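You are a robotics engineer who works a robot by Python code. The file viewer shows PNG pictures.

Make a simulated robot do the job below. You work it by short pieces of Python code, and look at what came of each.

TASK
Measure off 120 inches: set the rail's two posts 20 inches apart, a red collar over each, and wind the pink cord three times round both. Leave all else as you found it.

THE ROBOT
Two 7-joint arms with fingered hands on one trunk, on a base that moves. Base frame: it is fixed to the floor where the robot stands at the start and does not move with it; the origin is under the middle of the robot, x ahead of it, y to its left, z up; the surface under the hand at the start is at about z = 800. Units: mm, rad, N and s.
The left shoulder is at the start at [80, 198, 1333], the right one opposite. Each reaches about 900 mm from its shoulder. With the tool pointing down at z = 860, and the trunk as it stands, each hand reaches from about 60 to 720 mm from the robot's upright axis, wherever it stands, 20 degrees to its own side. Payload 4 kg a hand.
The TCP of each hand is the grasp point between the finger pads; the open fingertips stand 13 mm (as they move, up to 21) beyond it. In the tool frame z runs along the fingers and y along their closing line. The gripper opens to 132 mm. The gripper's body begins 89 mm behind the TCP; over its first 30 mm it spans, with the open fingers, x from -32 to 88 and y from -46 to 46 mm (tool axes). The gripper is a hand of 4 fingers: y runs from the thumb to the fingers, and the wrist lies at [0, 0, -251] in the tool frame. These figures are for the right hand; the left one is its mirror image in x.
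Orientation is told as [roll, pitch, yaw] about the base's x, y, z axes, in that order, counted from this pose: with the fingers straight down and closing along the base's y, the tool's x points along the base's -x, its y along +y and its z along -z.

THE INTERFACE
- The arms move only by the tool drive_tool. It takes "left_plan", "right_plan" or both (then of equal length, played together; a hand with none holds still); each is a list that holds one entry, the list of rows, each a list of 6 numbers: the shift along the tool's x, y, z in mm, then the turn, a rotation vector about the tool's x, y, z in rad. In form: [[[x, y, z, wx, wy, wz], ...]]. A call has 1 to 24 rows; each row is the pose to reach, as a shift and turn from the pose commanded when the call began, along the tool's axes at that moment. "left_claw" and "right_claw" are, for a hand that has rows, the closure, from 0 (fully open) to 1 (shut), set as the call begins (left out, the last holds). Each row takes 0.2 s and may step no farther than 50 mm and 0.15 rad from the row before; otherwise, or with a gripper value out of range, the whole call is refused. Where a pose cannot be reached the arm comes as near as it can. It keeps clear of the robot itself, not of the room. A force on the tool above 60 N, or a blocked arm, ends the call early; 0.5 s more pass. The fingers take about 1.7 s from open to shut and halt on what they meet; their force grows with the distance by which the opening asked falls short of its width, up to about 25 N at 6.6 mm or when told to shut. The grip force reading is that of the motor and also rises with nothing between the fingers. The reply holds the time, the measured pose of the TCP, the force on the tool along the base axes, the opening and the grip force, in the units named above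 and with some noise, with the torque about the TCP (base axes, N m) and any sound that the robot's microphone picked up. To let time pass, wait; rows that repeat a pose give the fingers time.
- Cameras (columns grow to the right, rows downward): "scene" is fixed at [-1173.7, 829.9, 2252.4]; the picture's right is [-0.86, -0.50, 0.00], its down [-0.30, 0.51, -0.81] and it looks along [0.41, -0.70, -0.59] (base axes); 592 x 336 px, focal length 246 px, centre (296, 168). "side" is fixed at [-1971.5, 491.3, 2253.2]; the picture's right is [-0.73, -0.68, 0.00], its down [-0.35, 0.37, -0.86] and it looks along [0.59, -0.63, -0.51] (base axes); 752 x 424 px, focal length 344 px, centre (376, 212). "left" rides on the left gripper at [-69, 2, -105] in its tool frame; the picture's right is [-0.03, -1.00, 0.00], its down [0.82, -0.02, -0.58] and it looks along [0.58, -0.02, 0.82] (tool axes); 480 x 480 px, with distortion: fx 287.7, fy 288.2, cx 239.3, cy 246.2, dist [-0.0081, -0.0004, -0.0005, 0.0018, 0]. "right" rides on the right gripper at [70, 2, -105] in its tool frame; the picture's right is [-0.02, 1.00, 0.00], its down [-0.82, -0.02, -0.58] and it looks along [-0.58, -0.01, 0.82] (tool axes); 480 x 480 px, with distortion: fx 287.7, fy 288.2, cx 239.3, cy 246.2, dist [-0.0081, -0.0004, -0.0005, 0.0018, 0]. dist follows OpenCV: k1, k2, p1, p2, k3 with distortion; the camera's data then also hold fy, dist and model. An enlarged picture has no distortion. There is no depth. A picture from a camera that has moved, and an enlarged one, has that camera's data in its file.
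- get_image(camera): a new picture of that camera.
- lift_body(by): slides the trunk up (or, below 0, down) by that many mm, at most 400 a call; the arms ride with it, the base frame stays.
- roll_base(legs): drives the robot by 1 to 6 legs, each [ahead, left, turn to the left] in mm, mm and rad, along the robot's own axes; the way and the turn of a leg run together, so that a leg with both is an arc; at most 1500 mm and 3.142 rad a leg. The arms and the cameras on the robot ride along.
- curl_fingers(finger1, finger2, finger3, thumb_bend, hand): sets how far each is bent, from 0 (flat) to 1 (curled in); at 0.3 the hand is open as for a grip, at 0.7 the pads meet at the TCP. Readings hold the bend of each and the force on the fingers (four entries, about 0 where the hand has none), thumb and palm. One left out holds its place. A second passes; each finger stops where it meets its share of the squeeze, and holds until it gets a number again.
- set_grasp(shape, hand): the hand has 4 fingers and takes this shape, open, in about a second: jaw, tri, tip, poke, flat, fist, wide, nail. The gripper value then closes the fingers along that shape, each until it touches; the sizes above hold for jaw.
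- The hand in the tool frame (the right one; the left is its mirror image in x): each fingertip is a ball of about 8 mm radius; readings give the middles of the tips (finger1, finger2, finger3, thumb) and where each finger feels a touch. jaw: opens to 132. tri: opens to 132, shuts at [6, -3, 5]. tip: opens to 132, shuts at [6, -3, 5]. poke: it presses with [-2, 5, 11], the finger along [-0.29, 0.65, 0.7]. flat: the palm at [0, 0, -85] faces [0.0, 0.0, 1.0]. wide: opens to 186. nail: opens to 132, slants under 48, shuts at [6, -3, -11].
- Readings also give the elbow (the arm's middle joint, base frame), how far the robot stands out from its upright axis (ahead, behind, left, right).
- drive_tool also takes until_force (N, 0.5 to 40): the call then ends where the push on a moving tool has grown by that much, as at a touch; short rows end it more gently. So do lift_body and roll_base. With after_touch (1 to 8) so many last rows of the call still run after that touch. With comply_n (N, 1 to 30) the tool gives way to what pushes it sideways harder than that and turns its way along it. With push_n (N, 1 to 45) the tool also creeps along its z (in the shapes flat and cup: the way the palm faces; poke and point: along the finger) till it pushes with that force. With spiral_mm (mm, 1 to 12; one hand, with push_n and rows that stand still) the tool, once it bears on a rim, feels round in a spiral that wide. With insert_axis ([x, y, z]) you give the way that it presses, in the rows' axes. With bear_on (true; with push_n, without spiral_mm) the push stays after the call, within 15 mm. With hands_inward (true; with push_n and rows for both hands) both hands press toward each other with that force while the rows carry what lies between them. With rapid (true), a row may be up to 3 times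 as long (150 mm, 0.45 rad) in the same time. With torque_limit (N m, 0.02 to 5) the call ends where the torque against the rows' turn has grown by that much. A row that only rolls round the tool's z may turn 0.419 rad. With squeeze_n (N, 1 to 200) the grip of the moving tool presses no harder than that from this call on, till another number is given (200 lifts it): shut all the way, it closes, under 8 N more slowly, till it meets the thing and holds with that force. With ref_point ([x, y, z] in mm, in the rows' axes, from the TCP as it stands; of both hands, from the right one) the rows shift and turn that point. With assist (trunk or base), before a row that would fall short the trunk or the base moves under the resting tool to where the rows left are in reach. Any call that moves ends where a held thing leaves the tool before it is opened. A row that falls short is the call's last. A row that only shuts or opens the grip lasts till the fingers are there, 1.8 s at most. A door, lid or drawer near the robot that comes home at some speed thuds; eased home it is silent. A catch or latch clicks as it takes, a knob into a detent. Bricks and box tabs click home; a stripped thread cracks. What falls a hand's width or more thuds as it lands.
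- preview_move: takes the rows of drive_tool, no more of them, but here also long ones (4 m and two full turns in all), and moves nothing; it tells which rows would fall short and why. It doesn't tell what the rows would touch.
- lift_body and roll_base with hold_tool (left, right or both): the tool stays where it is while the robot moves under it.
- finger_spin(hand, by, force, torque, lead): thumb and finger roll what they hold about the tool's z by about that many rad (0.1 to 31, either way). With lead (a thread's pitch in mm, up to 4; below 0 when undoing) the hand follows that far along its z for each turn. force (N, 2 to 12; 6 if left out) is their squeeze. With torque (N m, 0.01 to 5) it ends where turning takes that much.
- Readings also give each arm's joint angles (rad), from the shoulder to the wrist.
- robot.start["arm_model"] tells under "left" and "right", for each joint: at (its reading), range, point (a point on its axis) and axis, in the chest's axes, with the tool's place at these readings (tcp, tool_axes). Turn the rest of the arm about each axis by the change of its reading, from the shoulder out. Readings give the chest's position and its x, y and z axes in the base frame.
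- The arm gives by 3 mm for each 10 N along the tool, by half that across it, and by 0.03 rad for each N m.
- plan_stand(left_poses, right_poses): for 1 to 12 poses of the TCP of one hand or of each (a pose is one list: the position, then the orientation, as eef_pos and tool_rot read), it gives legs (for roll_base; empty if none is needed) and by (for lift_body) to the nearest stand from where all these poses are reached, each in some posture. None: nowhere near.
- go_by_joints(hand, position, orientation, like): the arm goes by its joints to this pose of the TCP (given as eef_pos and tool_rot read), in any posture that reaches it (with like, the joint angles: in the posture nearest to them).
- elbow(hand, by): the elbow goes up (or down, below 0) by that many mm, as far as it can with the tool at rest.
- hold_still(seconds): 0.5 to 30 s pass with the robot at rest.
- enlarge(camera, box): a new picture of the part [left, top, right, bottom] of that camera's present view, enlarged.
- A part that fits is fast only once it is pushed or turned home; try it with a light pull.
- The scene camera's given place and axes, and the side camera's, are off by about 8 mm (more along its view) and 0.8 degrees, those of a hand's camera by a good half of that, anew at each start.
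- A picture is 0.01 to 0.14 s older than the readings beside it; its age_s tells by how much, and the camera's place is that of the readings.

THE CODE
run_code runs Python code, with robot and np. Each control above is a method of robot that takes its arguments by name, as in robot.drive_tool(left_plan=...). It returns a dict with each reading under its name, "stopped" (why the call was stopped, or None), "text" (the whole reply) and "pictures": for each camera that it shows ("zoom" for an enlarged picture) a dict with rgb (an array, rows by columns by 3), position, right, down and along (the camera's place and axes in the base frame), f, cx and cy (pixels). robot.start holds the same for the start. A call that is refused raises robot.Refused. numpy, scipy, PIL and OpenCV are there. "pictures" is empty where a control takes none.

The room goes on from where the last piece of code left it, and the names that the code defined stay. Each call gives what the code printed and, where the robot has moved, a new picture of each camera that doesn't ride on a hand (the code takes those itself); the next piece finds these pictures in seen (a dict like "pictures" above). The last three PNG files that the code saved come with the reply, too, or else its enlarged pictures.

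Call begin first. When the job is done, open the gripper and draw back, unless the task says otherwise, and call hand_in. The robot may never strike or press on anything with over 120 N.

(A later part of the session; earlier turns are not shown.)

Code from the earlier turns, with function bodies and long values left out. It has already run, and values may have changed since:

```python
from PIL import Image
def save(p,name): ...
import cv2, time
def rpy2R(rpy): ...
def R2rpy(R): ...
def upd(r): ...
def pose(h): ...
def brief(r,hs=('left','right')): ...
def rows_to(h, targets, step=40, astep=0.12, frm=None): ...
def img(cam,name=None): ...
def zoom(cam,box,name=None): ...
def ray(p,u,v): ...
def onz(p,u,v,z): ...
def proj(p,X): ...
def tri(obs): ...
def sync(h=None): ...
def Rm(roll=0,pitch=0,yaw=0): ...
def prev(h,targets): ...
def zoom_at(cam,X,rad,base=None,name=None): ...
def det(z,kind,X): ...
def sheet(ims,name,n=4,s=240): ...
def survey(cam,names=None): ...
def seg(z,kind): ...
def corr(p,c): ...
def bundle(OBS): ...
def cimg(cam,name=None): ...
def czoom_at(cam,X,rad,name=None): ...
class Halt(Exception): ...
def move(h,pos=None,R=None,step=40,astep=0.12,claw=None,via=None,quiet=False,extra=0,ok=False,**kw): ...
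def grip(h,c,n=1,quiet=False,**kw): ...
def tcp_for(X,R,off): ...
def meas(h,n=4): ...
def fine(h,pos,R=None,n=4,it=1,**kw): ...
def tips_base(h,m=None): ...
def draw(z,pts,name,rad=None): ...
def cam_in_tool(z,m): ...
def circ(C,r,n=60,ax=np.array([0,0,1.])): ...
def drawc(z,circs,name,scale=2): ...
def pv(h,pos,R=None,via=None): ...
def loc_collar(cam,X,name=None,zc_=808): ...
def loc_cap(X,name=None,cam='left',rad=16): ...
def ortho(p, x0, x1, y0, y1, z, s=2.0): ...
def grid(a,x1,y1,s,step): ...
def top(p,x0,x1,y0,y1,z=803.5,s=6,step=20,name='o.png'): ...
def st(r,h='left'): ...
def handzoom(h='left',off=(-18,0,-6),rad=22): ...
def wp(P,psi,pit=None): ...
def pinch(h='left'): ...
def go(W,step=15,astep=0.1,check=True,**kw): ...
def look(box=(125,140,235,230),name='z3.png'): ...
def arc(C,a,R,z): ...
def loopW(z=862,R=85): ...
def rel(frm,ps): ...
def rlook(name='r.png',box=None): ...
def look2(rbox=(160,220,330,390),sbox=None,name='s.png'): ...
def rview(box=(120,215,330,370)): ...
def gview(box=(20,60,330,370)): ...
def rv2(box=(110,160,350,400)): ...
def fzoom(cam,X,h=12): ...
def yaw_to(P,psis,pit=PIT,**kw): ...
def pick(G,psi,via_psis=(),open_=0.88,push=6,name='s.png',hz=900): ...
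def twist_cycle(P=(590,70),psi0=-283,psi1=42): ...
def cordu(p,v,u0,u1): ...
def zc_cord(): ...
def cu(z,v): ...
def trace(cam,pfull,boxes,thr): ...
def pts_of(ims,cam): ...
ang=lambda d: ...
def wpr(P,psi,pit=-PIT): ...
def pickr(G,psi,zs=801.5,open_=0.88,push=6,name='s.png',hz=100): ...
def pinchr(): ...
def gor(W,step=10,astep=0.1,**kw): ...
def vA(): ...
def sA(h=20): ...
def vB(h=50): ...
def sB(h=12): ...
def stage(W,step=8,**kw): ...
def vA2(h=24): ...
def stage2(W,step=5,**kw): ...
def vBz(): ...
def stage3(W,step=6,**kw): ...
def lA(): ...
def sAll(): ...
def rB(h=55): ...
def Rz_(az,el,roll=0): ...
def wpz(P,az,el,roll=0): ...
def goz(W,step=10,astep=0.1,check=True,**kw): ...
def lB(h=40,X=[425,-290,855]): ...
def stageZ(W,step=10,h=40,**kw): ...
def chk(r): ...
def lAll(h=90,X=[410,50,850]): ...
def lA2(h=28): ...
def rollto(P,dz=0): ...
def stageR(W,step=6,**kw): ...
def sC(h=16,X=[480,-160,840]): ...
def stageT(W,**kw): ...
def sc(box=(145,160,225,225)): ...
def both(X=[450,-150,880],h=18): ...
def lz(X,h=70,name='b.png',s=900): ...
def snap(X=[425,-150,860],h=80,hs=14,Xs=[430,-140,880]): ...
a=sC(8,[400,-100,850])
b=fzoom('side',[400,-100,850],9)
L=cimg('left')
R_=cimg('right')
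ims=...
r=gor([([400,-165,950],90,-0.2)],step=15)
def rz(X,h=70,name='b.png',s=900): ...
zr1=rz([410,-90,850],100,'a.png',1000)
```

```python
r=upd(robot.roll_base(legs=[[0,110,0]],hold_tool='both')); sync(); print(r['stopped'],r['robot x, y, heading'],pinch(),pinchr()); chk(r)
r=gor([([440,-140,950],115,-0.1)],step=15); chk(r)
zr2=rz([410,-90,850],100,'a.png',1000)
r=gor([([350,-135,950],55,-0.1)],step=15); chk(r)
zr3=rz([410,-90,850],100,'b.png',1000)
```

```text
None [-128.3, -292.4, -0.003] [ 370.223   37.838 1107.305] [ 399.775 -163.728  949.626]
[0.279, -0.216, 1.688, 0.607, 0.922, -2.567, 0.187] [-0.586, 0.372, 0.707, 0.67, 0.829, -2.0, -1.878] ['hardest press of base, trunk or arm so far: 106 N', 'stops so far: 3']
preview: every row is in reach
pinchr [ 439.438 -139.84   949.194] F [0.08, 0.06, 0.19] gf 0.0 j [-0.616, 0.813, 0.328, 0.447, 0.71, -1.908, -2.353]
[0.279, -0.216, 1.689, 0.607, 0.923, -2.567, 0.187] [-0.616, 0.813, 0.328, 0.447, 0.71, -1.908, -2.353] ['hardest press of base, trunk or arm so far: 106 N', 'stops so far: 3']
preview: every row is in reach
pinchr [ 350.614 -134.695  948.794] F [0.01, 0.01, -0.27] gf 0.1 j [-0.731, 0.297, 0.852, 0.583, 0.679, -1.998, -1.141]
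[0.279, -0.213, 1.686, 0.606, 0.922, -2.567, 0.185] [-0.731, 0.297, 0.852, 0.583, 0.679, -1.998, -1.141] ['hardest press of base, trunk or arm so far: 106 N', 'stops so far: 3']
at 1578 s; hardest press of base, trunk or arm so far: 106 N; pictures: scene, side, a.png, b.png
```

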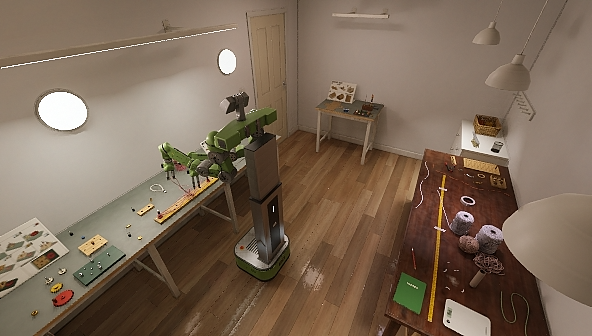

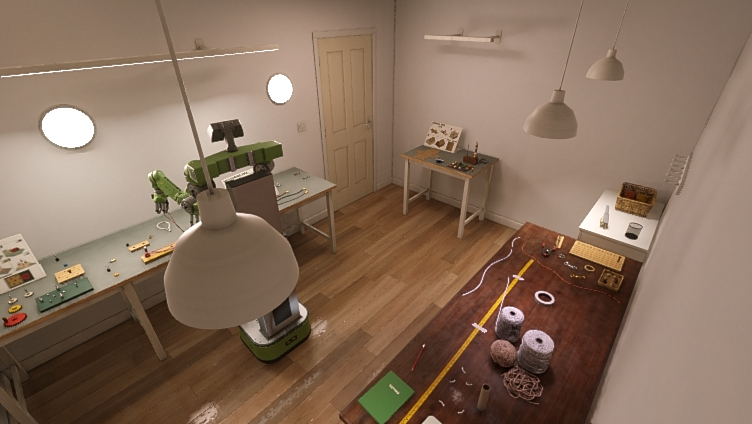

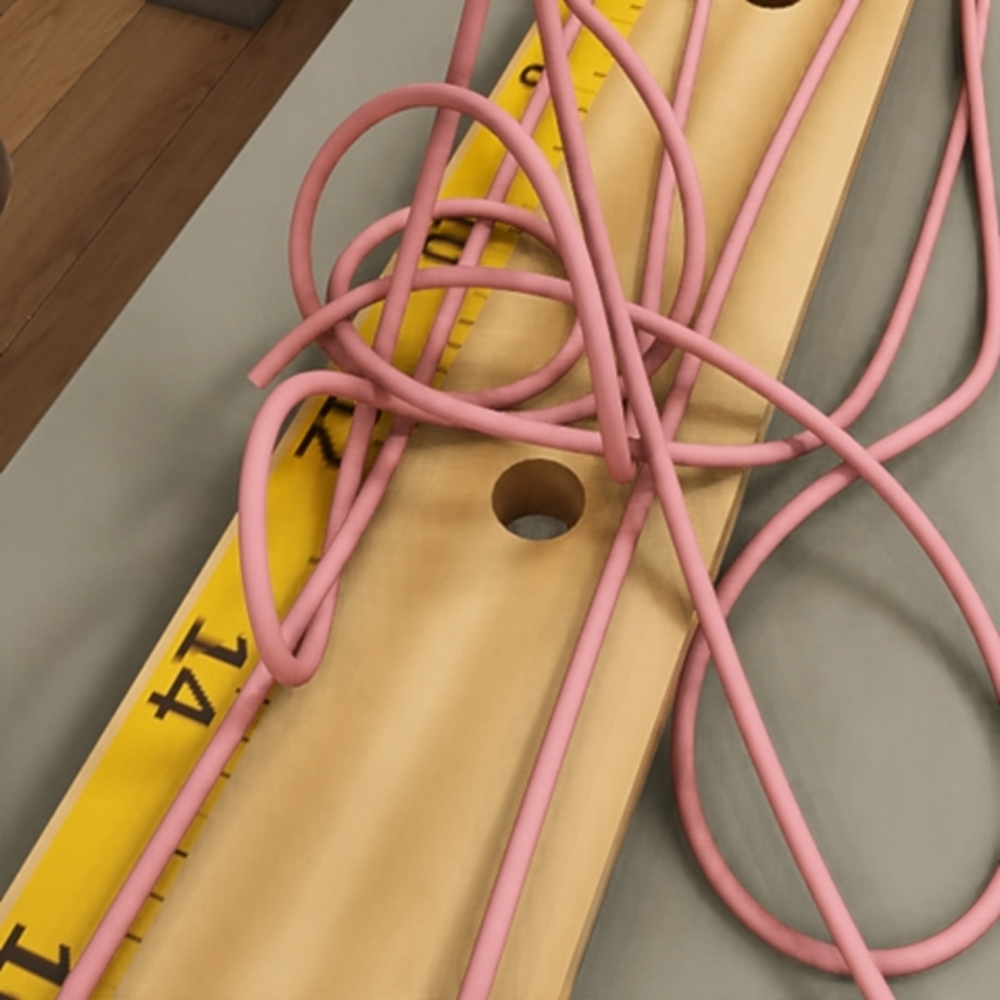

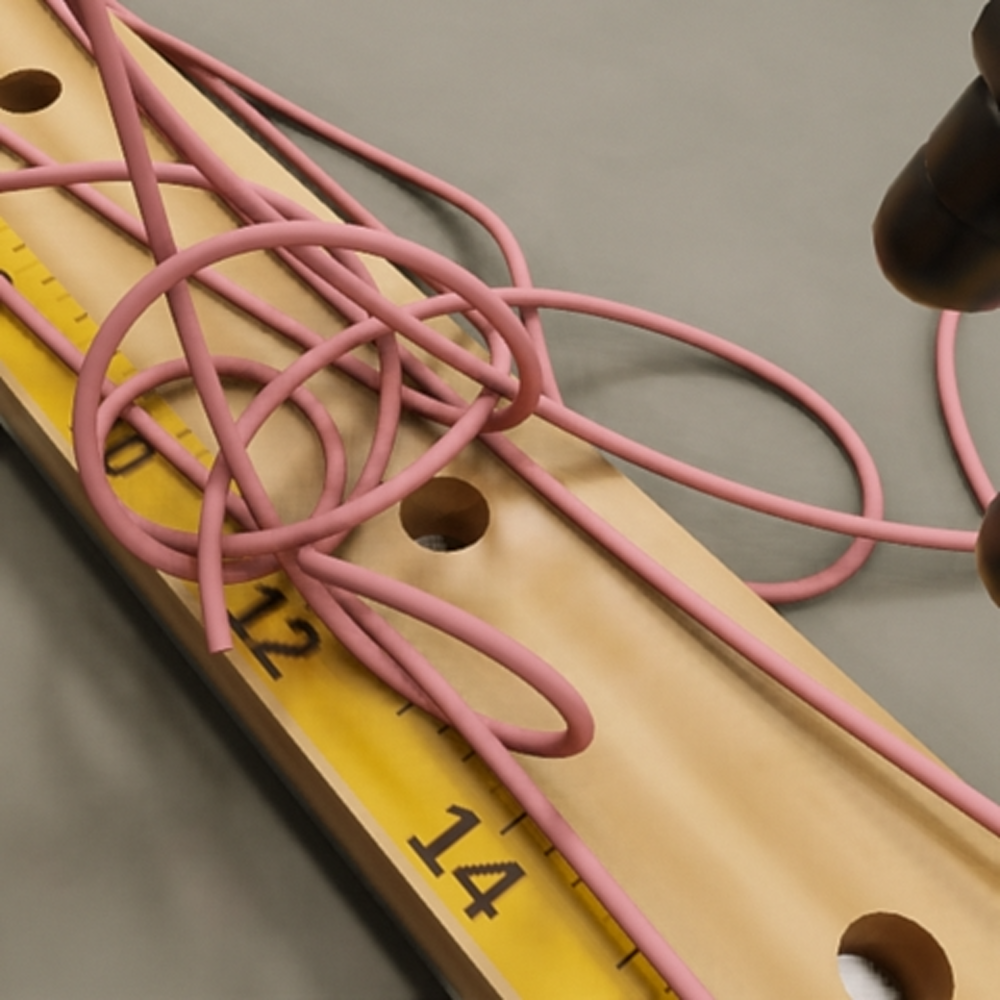

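```python
from scipy.interpolate import splprep,splev
def d2p(z,pts,s=1000):
    H,W=z['rgb'].shape[:2]; pts=np.array(pts,float)
    return np.c_[(W-1)-((pts[:,0]+.5)*W/s-.5),(H-1)-((pts[:,1]+.5)*H/s-.5)]
def dense(pts,n=200):
    pts=np.array(pts,float); tck,u=splprep(pts.T,s=0,k=min(3,len(pts)-1)); return np.array(splev(np.linspace(0,1,n),tck)).T
def fit3d(views,init,n=14,w=0.5):
    # views: list of (zoom pic, display polyline); init: 3D polyline
    from scipy.optimize import least_squares
    from scipy.spatial import cKDTree
    obs=[(z,dense(d2p(z,p),60)) for z,p in views]
    X0=dense(init,n)
    def pj(z,X):
        d=X-np.array(z['position']); a=d@np.array(z['along'])
        return np.c_[z['cx']+z['f']*(d@np.array(z['right']))/a, z['cy']+z['f']*(d@np.array(z['down']))/a]
    def res(x):
        X=x.reshape(-1,3); D=dense(X,600); out=[]
        for z,o in obs: out.append(cKDTree(pj(z,D)).query(o)[0])
        L=np.linalg.norm(np.diff(X,axis=0),axis=1)
        out.append(w*(L-L.mean())); out.append(0.15*np.diff(X,3,axis=0).ravel()); out.append(0.02*L)
        return np.concatenate(out)
    s=least_squares(res,X0.ravel(),diff_step=1e-3,max_nfev=60)
    print('rms',np.sqrt(np.mean(s.fun**2))); return s.x.reshape(-1,3)
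arc1=[(240,445),(195,385),(185,310),(215,230),(280,178),(350,163),(440,188),(520,255),(575,345),(597,420),(590,460)]
arc2=[(335,350),(305,290),(302,220),(330,150),(380,103),(430,95),(500,125),(555,200),(590,300),(612,400),(622,470)]
arc3=[(200,570),(120,525),(87,440),(105,350),(160,280),(240,240),(320,233),(420,262),(500,315),(532,375),(510,420)]
init=[[370,-85,840],[360,-85,865],[375,-90,895],[400,-95,900],[420,-95,880],[425,-90,845]]
X=fit3d([(zr1,arc1),(zr2,arc2),(zr3,arc3)],init); print(X.round(1))
pole1=[(320,0),(313,150),(310,300),(312,420)];pole2=[(475,0),(440,150),(405,270),(380,360)];pole3=[(100,10),(150,200),(200,370),(265,525)]
print(fit3d([(zr1,pole1),(zr2,pole2),(zr3,pole3)],[[372,-40,930],[374,-60,900],[376,-80,870],[378,-90,845]],n=5).round(1))
s1=[(365,10),(420,140),(500,285),(600,425),(800,660)];s2=[(545,0),(580,190),(630,370),(710,620),(850,950)];s3=[(140,90),(260,215),(400,320),(560,415),(850,520)]
print(fit3d([(zr1,s1),(zr2,s2),(zr3,s3)],[[385,-40,930],[400,-65,890],[425,-100,860],[460,-140,840]],n=6).round(1))
```

```text
rms 8.484870640688726
[[ -18.     0.8 1370.9]
 [ 130.2  -74.3 1374.9]
 [ 285.3 -122.8 1343.9]
 [ 432.2 -142.5 1271.8]
 [ 539.9 -133.7 1152.2]
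 [ 564.7 -104.8 1000.7]
 [ 485.4  -76.6  874.8]
 [ 364.3  -69.1  850.5]
 [ 344.7  -95.1  951.1]
 [ 344.1 -105.4  870.8]
 [ 381.1  -42.2  882.9]
 [ 425.8  -88.   880.1]
 [ 383.1 -101.5  928.8]
 [ 368.5  -99.  1036.3]]
rms 0.6255784196774133
[[ 383.8  -26.2  920.4]
 [ 381.   -41.7  880.9]
 [ 379.1  -65.9  845.7]
 [ 381.   -95.1  816.6]
 [ 383.3 -117.8  780.6]]
rms 0.8135231460510307
[[ 384.9  -17.9  917.4]
 [ 398.7  -35.6  882.4]
 [ 421.2  -60.3  852.9]
 [ 445.9  -85.4  830.9]
 [ 468.9 -108.1  817.9]
 [ 494.1 -137.   826.5]]
at 1578 s; hardest press of base, trunk or arm so far: 106 N; pictures: none, as the robot has not moved
```

```python
def trid(obs):
    return tri([(z,*d2p(z,[p])[0]) for z,p in obs])
print(trid([(zr1,(200,500)),(zr2,(255,385)),(zr3,(220,650))]))
print(trid([(zr1,(497,518)),(zr2,(539,500)),(zr3,(445,515))]))
def match(za,pa,others,zr=(820,960)):
    from scipy.spatial import cKDTree
    out=[]
    tr=[(z,cKDTree(dense(d2p(z,p),500))) for z,p in others]
    for q in d2p(za,pa):
        o,d=ray(za,*q); zs=np.arange(zr[0],zr[1],0.25); X=o+np.outer((zs-o[2])/d[2],d)
        e=0
        for z,t in tr:
            dd=X-np.array(z['position']); a=dd@np.array(z['along'])
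            uv=np.c_[z['cx']+z['f']*(dd@np.array(z['right']))/a, z['cy']+z['f']*(dd@np.array(z['down']))/a]
            e=e+t.query(uv)[0]**2
        i=np.argmin(e); out.append(np.r_[X[i],np.sqrt(e[i])])
    return np.array(out).round(1)
print(match(zr2,arc2,[(zr1,arc1),(zr3,arc3)]))
print(match(zr2,pole2,[(zr1,pole1),(zr3,pole3)]))
print(match(zr2,s2,[(zr1,s1),(zr3,s3)]))
```

```text
(array([360.967, -81.841, 841.578]), [0.2, 0.5, 0.2])
(array([411.929, -76.011, 827.426]), [0.6, 1.1, 0.5])
[[367.3 -65.5 835.8   4.3]
 [360.1 -61.6 845.    2. ]
 [357.3 -55.1 856.    0.4]
 [360.9 -48.6 869.    2. ]
 [370.7 -46.6 882.    5.8]
 [379.2 -44.9 885.5   6.4]
 [391.6 -45.  883.8   1.2]
 [406.8 -58.3 885.8   0.5]
 [417.2 -69.6 879.8   0.8]
 [424.2 -77.3 868.2   1. ]
 [427.2 -78.8 853.    1.7]]
[[382.5 -34.  898.    0.3]
 [380.5 -45.2 873.8   0.6]
 [379.2 -58.2 856.    1.1]
 [379.3 -69.6 844.2   5.8]]
[[ 391.8  -27.3  896.     2.2]
 [ 405.2  -43.5  872.8    0.4]
 [ 421.4  -60.   852.5    1.4]
 [ 446.4  -86.1  831.     0.5]
 [ 481.1 -121.6  820.    85.2]]
at 1578 s; hardest press of base, trunk or arm so far: 106 N; pictures: none, as the robot has not moved
```

```python
off2=np.array([-18.,0,-10.])
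def w2(P,psi,pit=0.):
    R=Rm(0,pit,np.radians(psi)); return (np.array(P,float)-R@off2,R)
def go2(W,step=10,astep=0.1,**kw):
    T=[w2(*w) for w in W]
    assert pv('right',T[-1][0],T[-1][1],via=T[:-1])
    r=move('right',T[-1][0],T[-1][1],via=T[:-1],step=step,astep=astep,quiet=True,extra=2,**kw)
    p,R=pose('right'); print('hook',p+R@off2,'F',r.get('right_mean force'),'gf',r['right_grasp_force'],'j',r['right_joint angles']); return r
r=go2([([412,-90,940],105)],step=15,claw=0.8); print(r['right_fingertips'])
r=go2([([412,-64,912],105)],step=8); chk(r)
zr4=rz([412,-64,884],100,'a.png',900)
a=sC(8,[405,-70,870]); Image.fromarray(cv2.resize(a,(800,800),interpolation=cv2.INTER_CUBIC)).save('b.png')
```

```text
preview: every row is in reach
hook [412.694 -90.457 938.554] F [0.52, 0.11, -0.41] gf 0.1 j [-0.691, 0.876, 0.26, 0.375, 0.578, -1.827, -2.147]
[[17.6, 20.5, -10.5], [-17.7, 21.6, -10.7], [-17.8, -21.4, -11.3], [17.6, -20.8, -10.4]]
preview: right hand would fall short: row 1 (row 1: the arm is stretched; short by 15.0 mm and 0.0 rad; the last pose is in reach with the trunk moved by -50.0 mm; with assist the robot looks for a place from which the rows are in reach)
Traceback (most recent call last):
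  File "code222", line 10, in <module>
    r=go2([([412,-64,912],105)],step=8); chk(r)
  File "code222", line 6, in go2
    assert pv('right',T[-1][0],T[-1][1],via=T[:-1])
           ~~^^^^^^^^^^^^^^^^^^^^^^^^^^^^^^^^^^^^^^
AssertionError
at 1581 s; hardest press of base, trunk or arm so far: 106 N; pictures: scene, side
```

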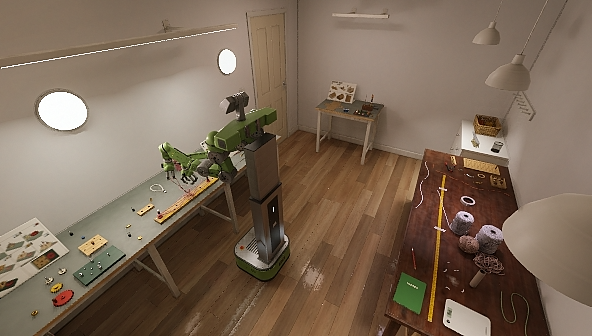

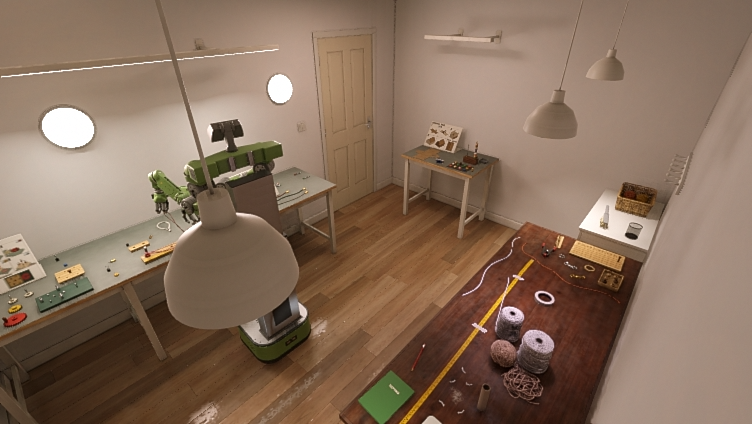

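```python
r=upd(robot.roll_base(legs=[[0,0,0.25]],hold_tool='both')); sync(); print(r['stopped'],r['robot x, y, heading'],pinch(),pinchr()); chk(r)
r=go2([([412,-64,912],105)],step=8); chk(r)
zr4=rz([412,-64,884],100,'a.png',900)
a=sC(8,[405,-70,870]); Image.fromarray(cv2.resize(a,(800,800),interpolation=cv2.INTER_CUBIC)).save('b.png')
```

```text
None [-126.5, -289.5, 0.244] [ 370.668   39.516 1107.042] [ 423.167 -124.529  933.955]
[-0.03, 0.054, 1.501, 0.494, 0.873, -2.513, 0.204] [-0.463, 0.45, 0.649, 0.581, 0.693, -2.066, -2.002] ['hardest press of base, trunk or arm so far: 106 N', 'stops so far: 3']
preview: every row is in reach
hook [409.906 -63.534 912.892] F [0.1, 0.07, -0.09] gf 0.0 j [-0.501, 0.583, 0.483, 0.508, 0.614, -1.916, -2.035]
[-0.03, 0.052, 1.501, 0.494, 0.873, -2.513, 0.204] [-0.501, 0.583, 0.483, 0.508, 0.614, -1.916, -2.035] ['hardest press of base, trunk or arm so far: 106 N', 'stops so far: 3']
at 1585 s; hardest press of base, trunk or arm so far: 106 N; pictures: scene, side, a.png, b.png
```

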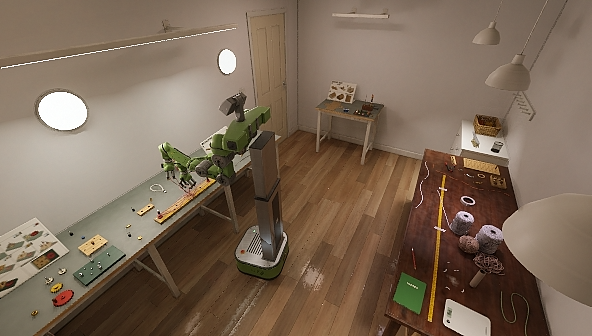

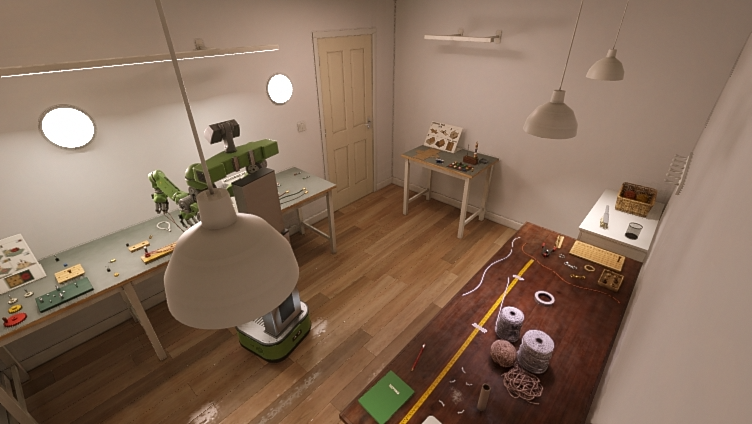

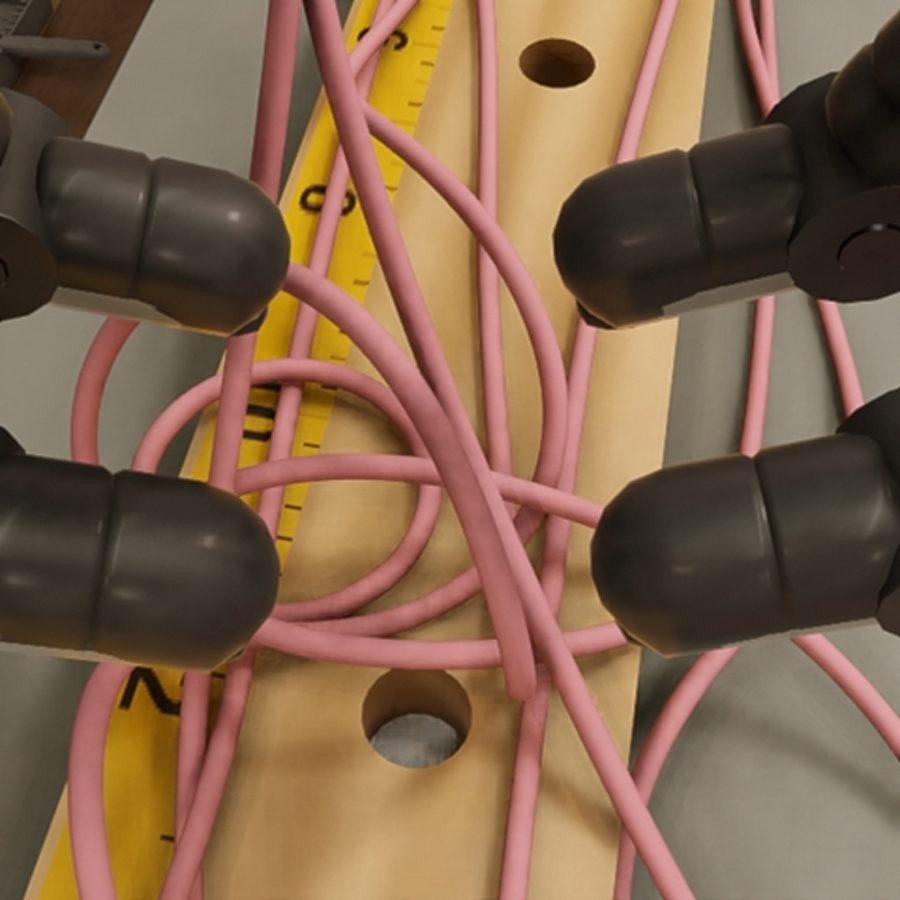

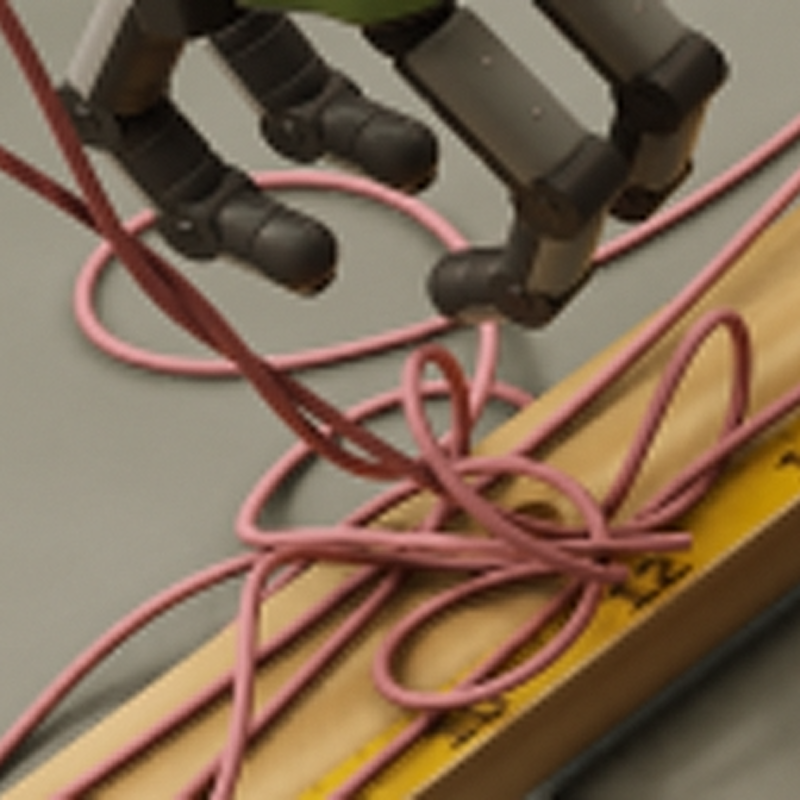

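```python
ims=[]
def rr(X,h=100):
    p=cimg('right'); u,v=proj(p,X)
    u=min(max(u,h),480-h); v=min(max(v,h),480-h)
    return zoom('right',[u-h,v-h,u+h,v+h])['rgb'][::-1,::-1].copy()
r=go2([([413,-63,871],105)],step=6); ims+=[rr([412,-64,875]),sC(8,[405,-70,870])]
r=grip('right',1.0,n=10,squeeze_n=5); ims+=[rr([412,-64,875]),sC(8,[405,-70,870])]
sheet(ims,'a.png',2,600)
```

```text
preview: every row is in reach
hook [411.606 -62.334 870.592] F [0.12, 0.61, -0.49] gf 0.1 j [-0.499, 0.675, 0.316, 0.457, 0.532, -1.742, -2.119]
1.0 w 0.2 gf 4.9 tips [[18.2, 4.8, -8.7], [-17.6, 5.8, -9.1], [-17.9, -4.8, -8.9], [18.5, -5.7, -10.1]] ff [0.1, 0.1, 0.0, 0.0, 0.0, 0.0] F [0.5, -0.1, -1.5] None
at 1591 s; hardest press of base, trunk or arm so far: 106 N; pictures: scene, side, a.png
```

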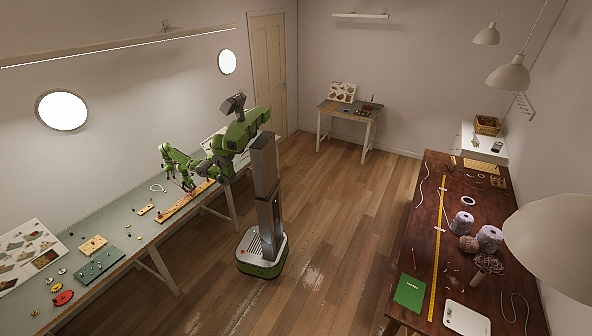

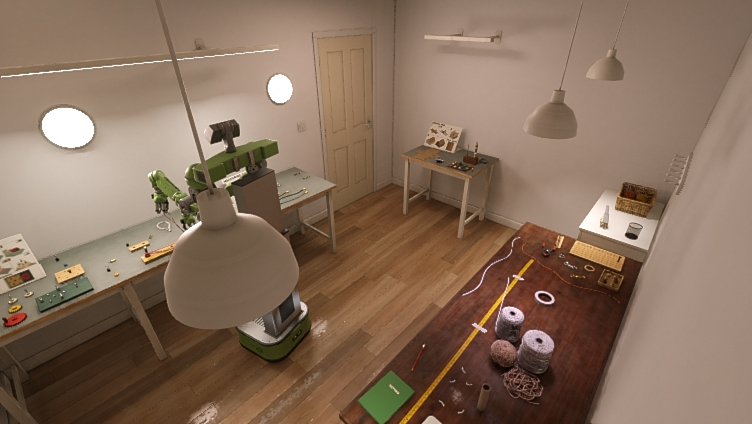

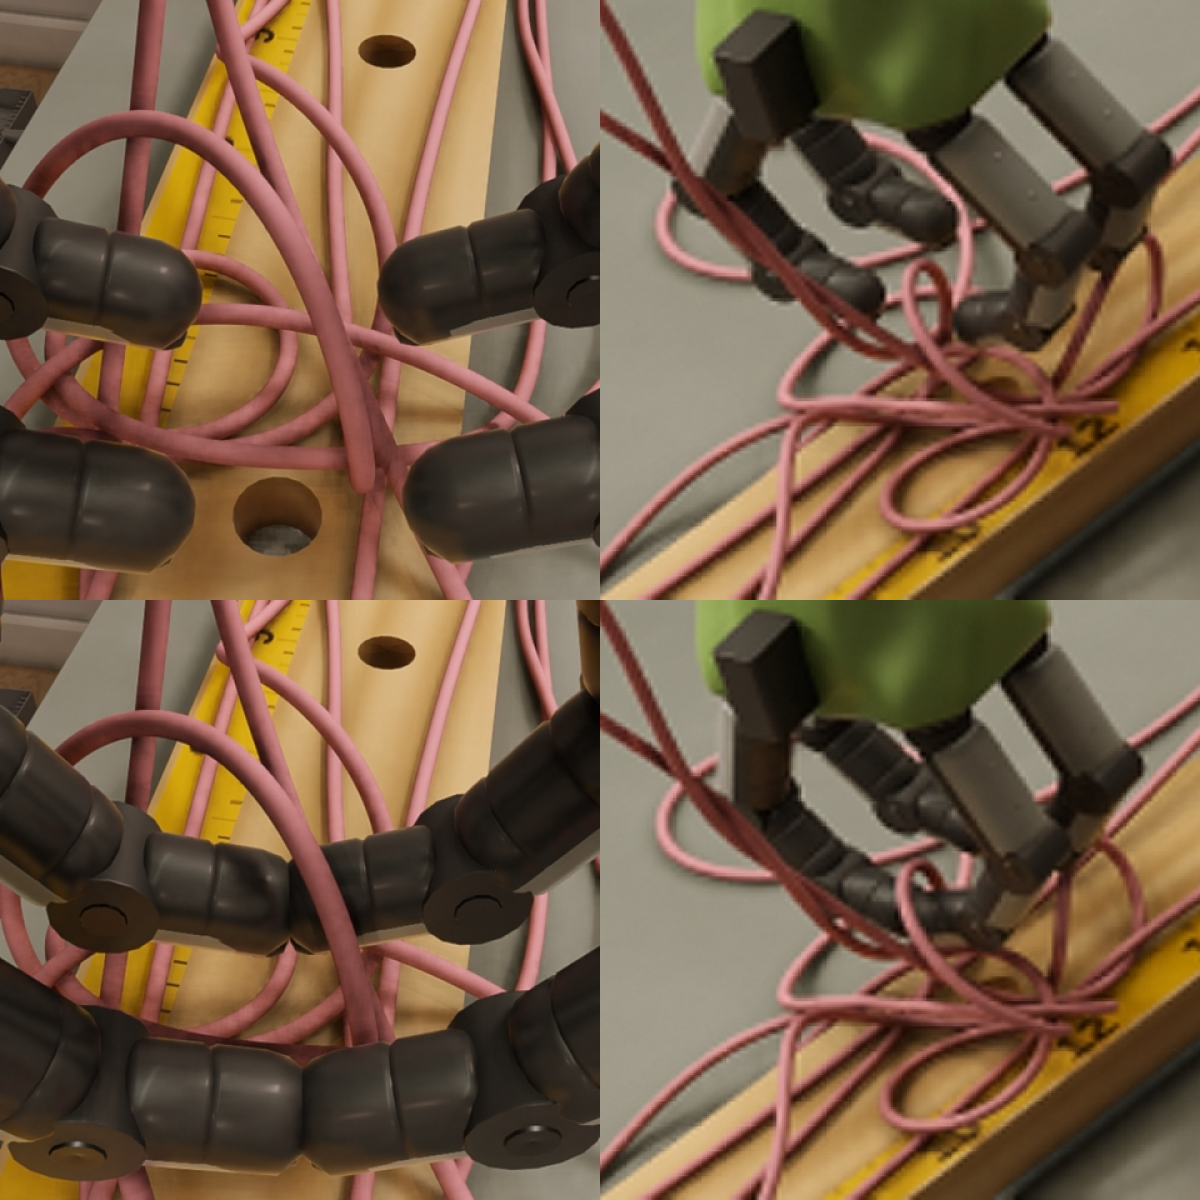

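```python
ims=[]
grip('right',1.0,n=3,squeeze_n=8,quiet=True)
for P in ([410,-90,895],[408,-120,905],[408,-150,905]):
    r=go2([(P,105)],step=5); ims+=[rr([400,-70,860],120),sC(9,[405,-90,870])]
sheet(ims,'a.png',2,600)
```

```text
preview: every row is in reach
hook [407.311 -89.554 896.328] F [-0.03, 0.41, 0.22] gf 7.9 j [-0.466, 0.48, 0.531, 0.567, 0.616, -1.92, -2.068]
preview: every row is in reach
hook [ 405.406 -119.734  904.892] F [-0.04, -0.11, 0.15] gf 7.7 j [-0.428, 0.337, 0.66, 0.651, 0.668, -2.019, -2.056]
preview: every row is in reach
hook [ 405.711 -150.054  905.628] F [0.1, 0.21, 0.09] gf 7.9 j [-0.38, 0.236, 0.73, 0.714, 0.695, -2.066, -2.077]
at 1600 s; hardest press of base, trunk or arm so far: 106 N; pictures: scene, side, a.png
```

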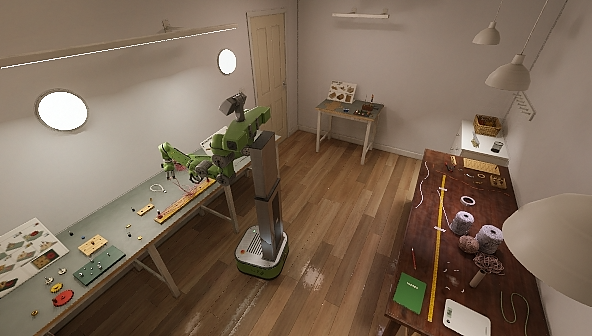

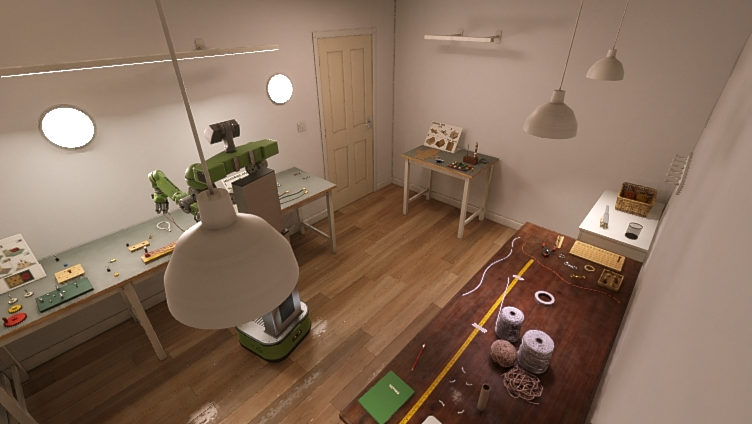

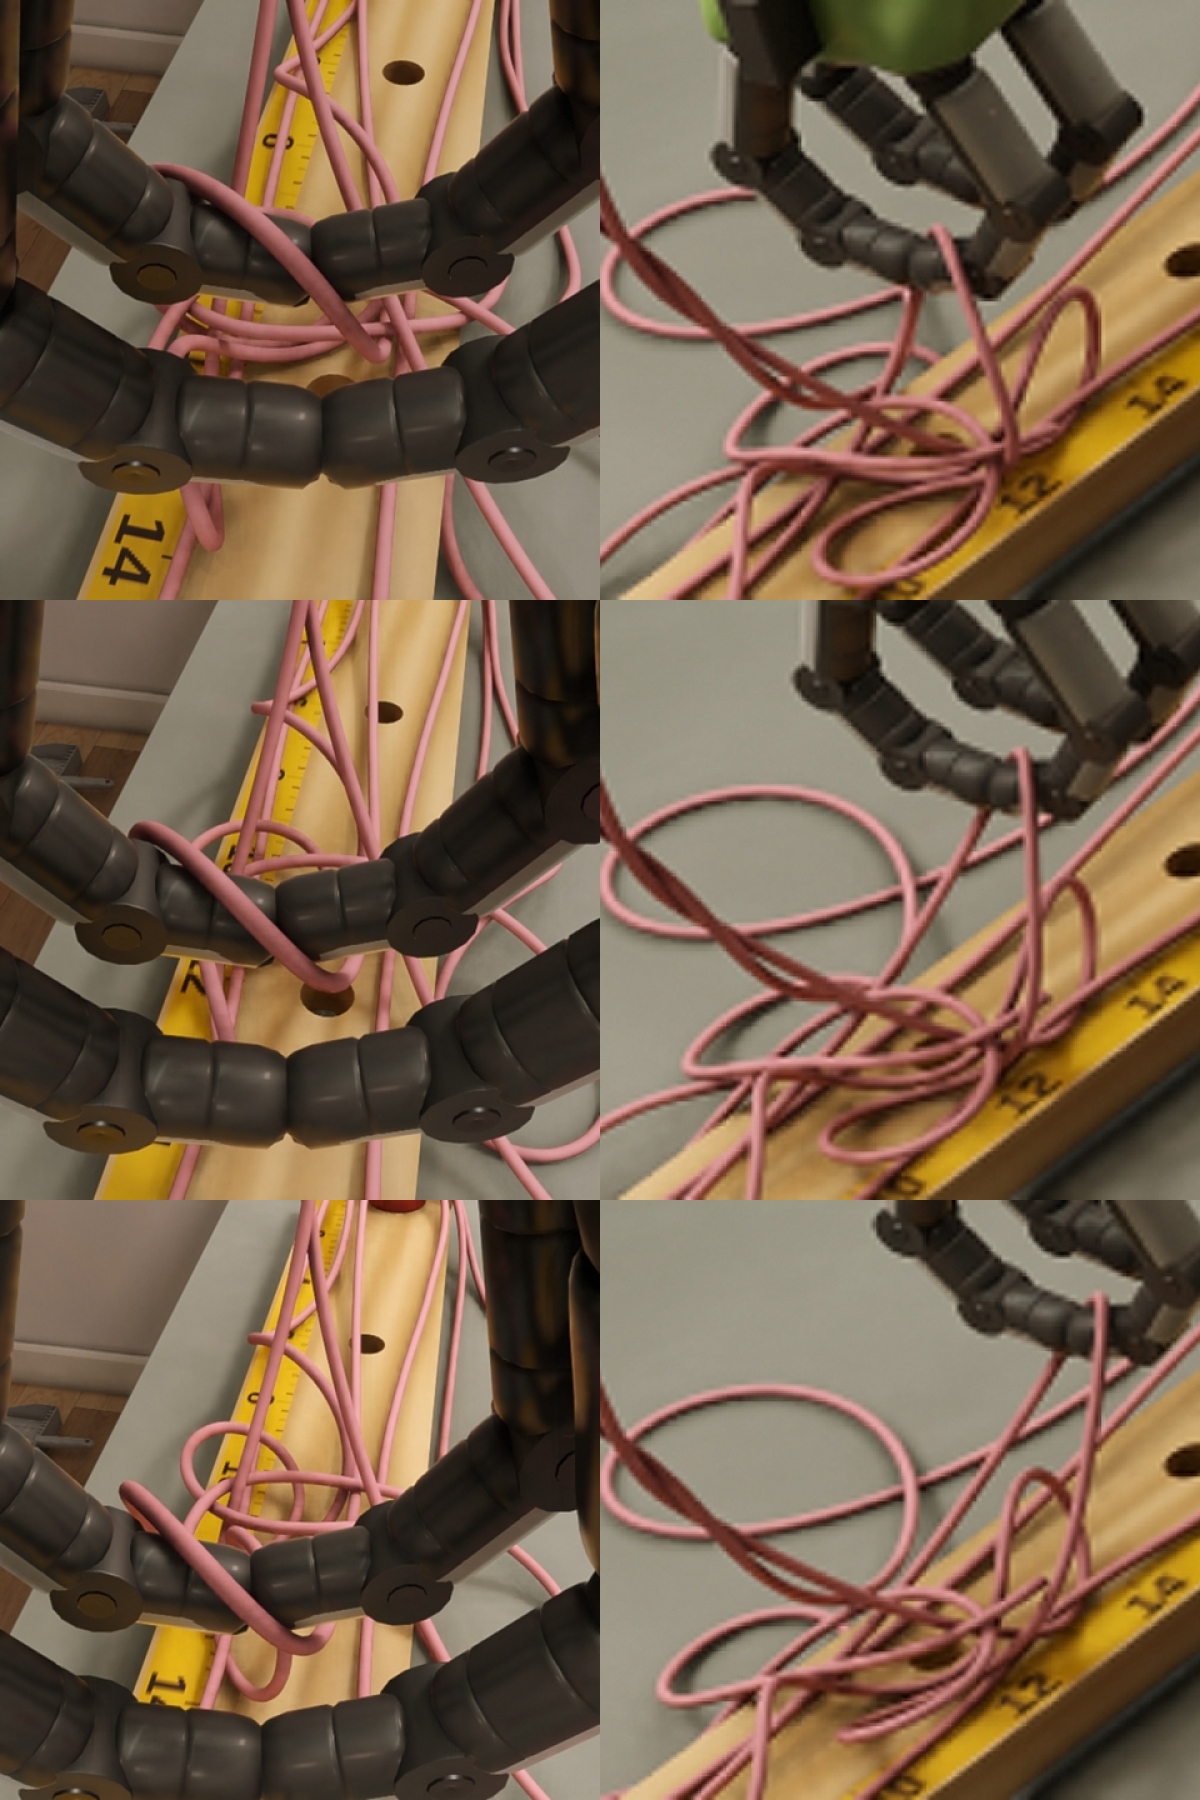

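```python
sheet([sA(10),sC(9,[405,-80,860]),rr([390,-60,845],60),lAll(70,[400,-40,840])],'a.png',2,700)
```

```text
at 1603 s; hardest press of base, trunk or arm so far: 106 N; pictures: a.png
```

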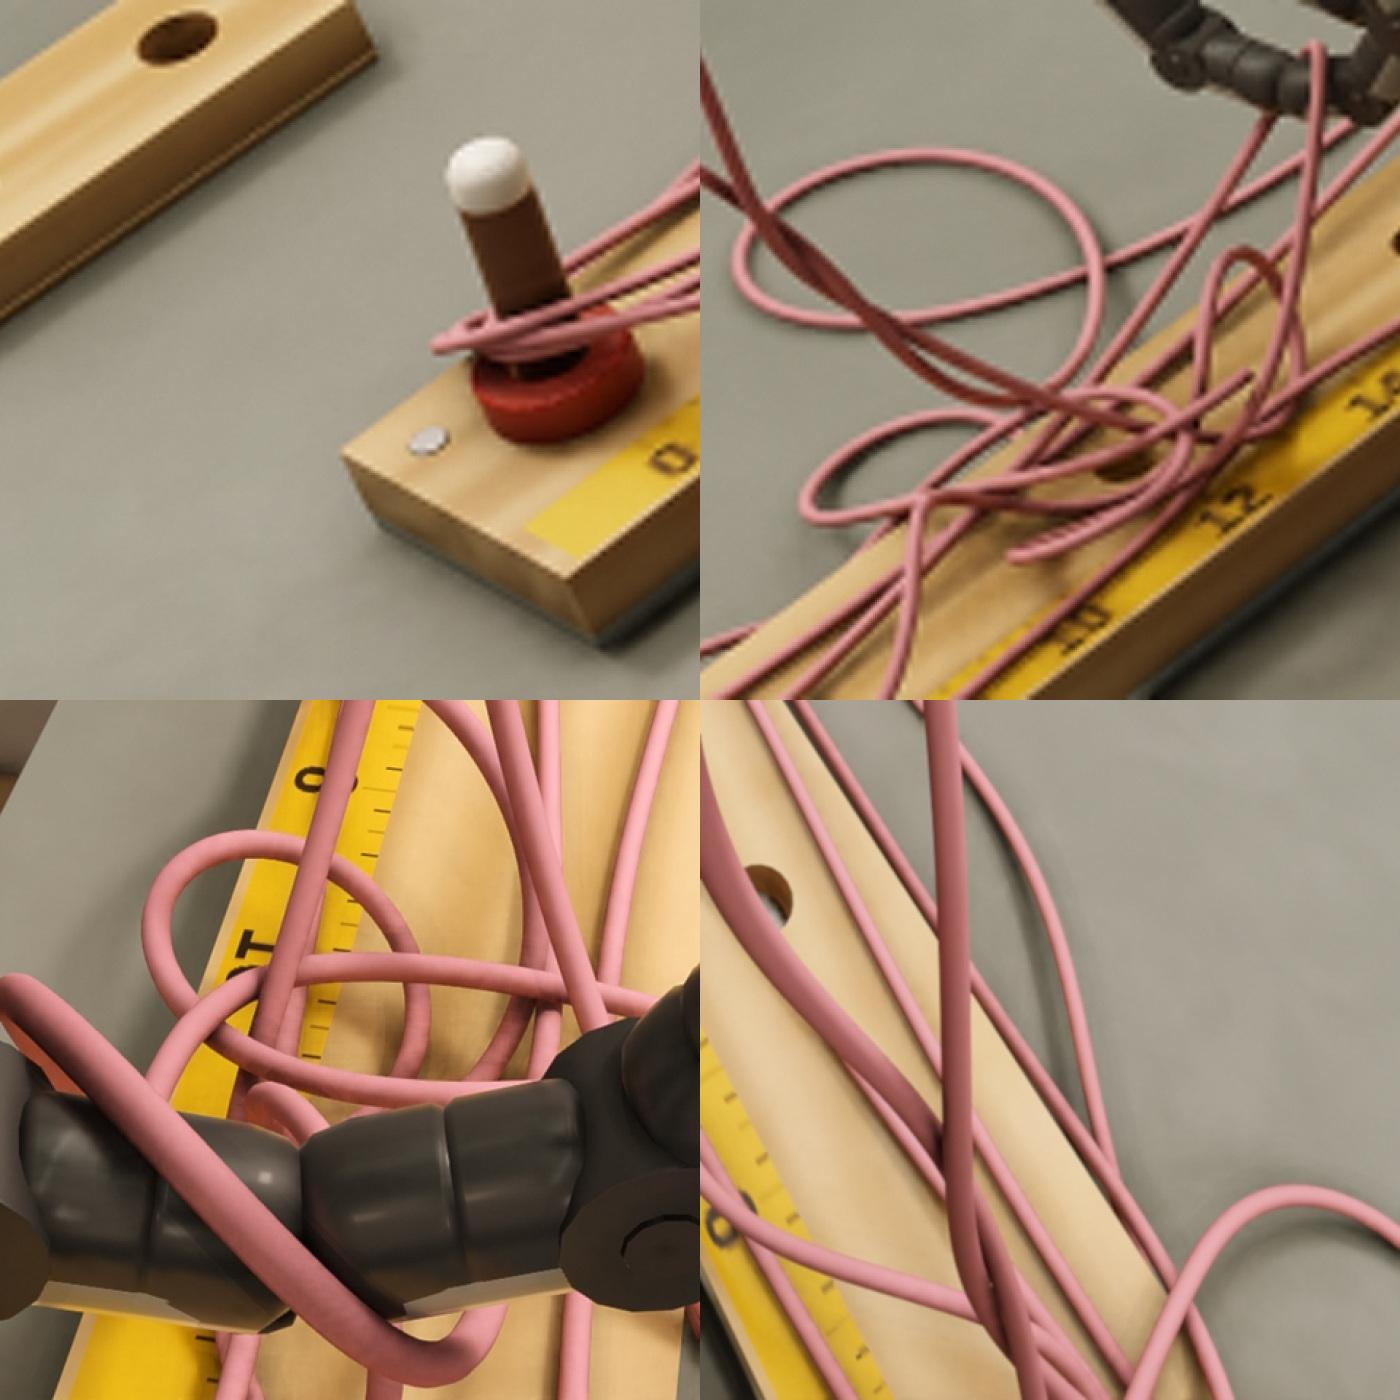

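```python
ims=[]
for P in ([370,-140,900],[335,-135,895]):
    r=go2([(P,95,-0.15)],step=5); ims+=[rr([390,-60,845],90),sC(10,[395,-90,865])]
chk(r)
sheet(ims,'a.png',2,700)
```

```text
preview: every row is in reach
hook [ 368.986 -140.28   899.194] F [0.09, -0.36, -0.11] gf 7.5 j [-0.38, 0.005, 0.848, 0.86, 0.789, -2.0, -1.929]
preview: every row is in reach
hook [ 333.176 -134.58   894.594] F [0.0, 0.14, 0.55] gf 7.9 j [-0.438, -0.106, 0.899, 0.932, 0.785, -2.004, -1.869]
[-0.028, 0.056, 1.499, 0.494, 0.873, -2.513, 0.204] [-0.438, -0.106, 0.899, 0.932, 0.785, -2.004, -1.869] ['hardest press of base, trunk or arm so far: 106 N', 'stops so far: 3']
at 1609 s; hardest press of base, trunk or arm so far: 106 N; pictures: scene, side, a.png
```

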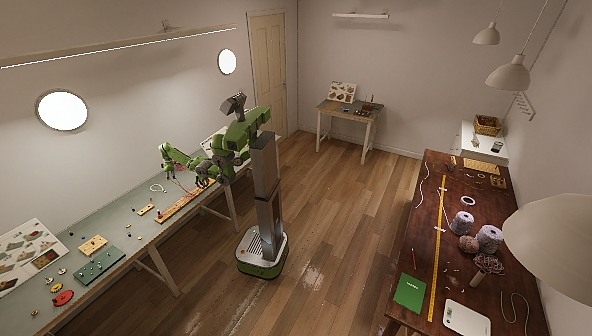

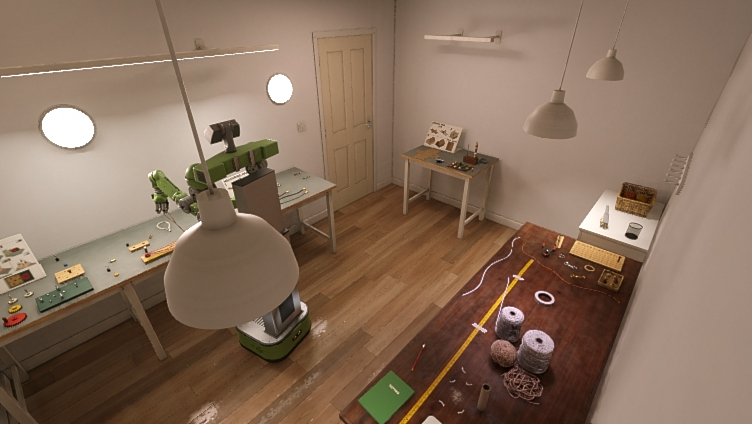

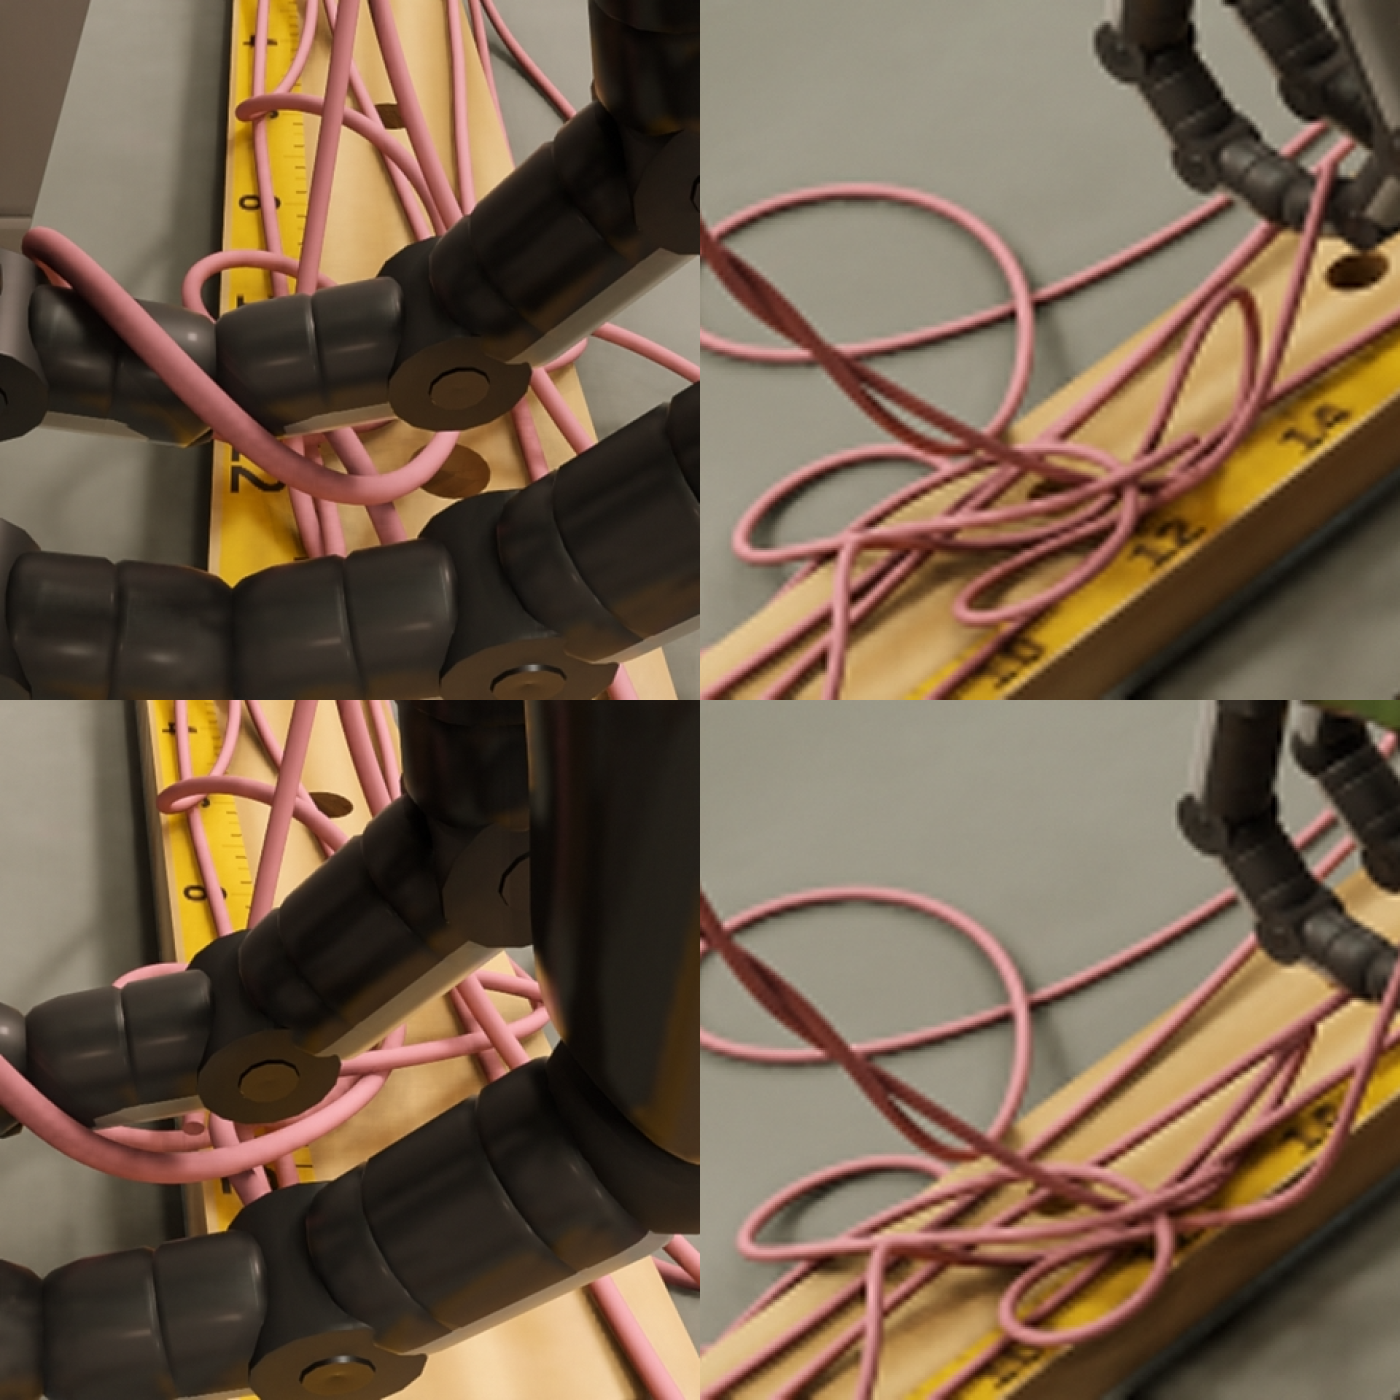

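```python
ims=[]
for P in ([340,-165,895],[345,-195,895]):
    r=go2([(P,90,-0.15)],step=5); ims+=[sC(10,[395,-90,865]),sA(8)]
chk(r)
sheet(ims,'a.png',2,700)
```

```text
preview: every row is in reach
hook [ 337.774 -164.471  894.845] F [0.32, 0.01, -0.22] gf 8.5 j [-0.38, -0.19, 0.944, 0.983, 0.796, -2.023, -1.829]
preview: every row is in reach
hook [ 343.474 -195.171  895.345] F [-0.05, 0.22, 0.15] gf 7.5 j [-0.312, -0.243, 0.965, 1.023, 0.815, -2.049, -1.881]
[-0.028, 0.056, 1.497, 0.494, 0.873, -2.513, 0.204] [-0.312, -0.243, 0.965, 1.023, 0.815, -2.049, -1.881] ['hardest press of base, trunk or arm so far: 106 N', 'stops so far: 3']
at 1615 s; hardest press of base, trunk or arm so far: 106 N; pictures: scene, side, a.png
```

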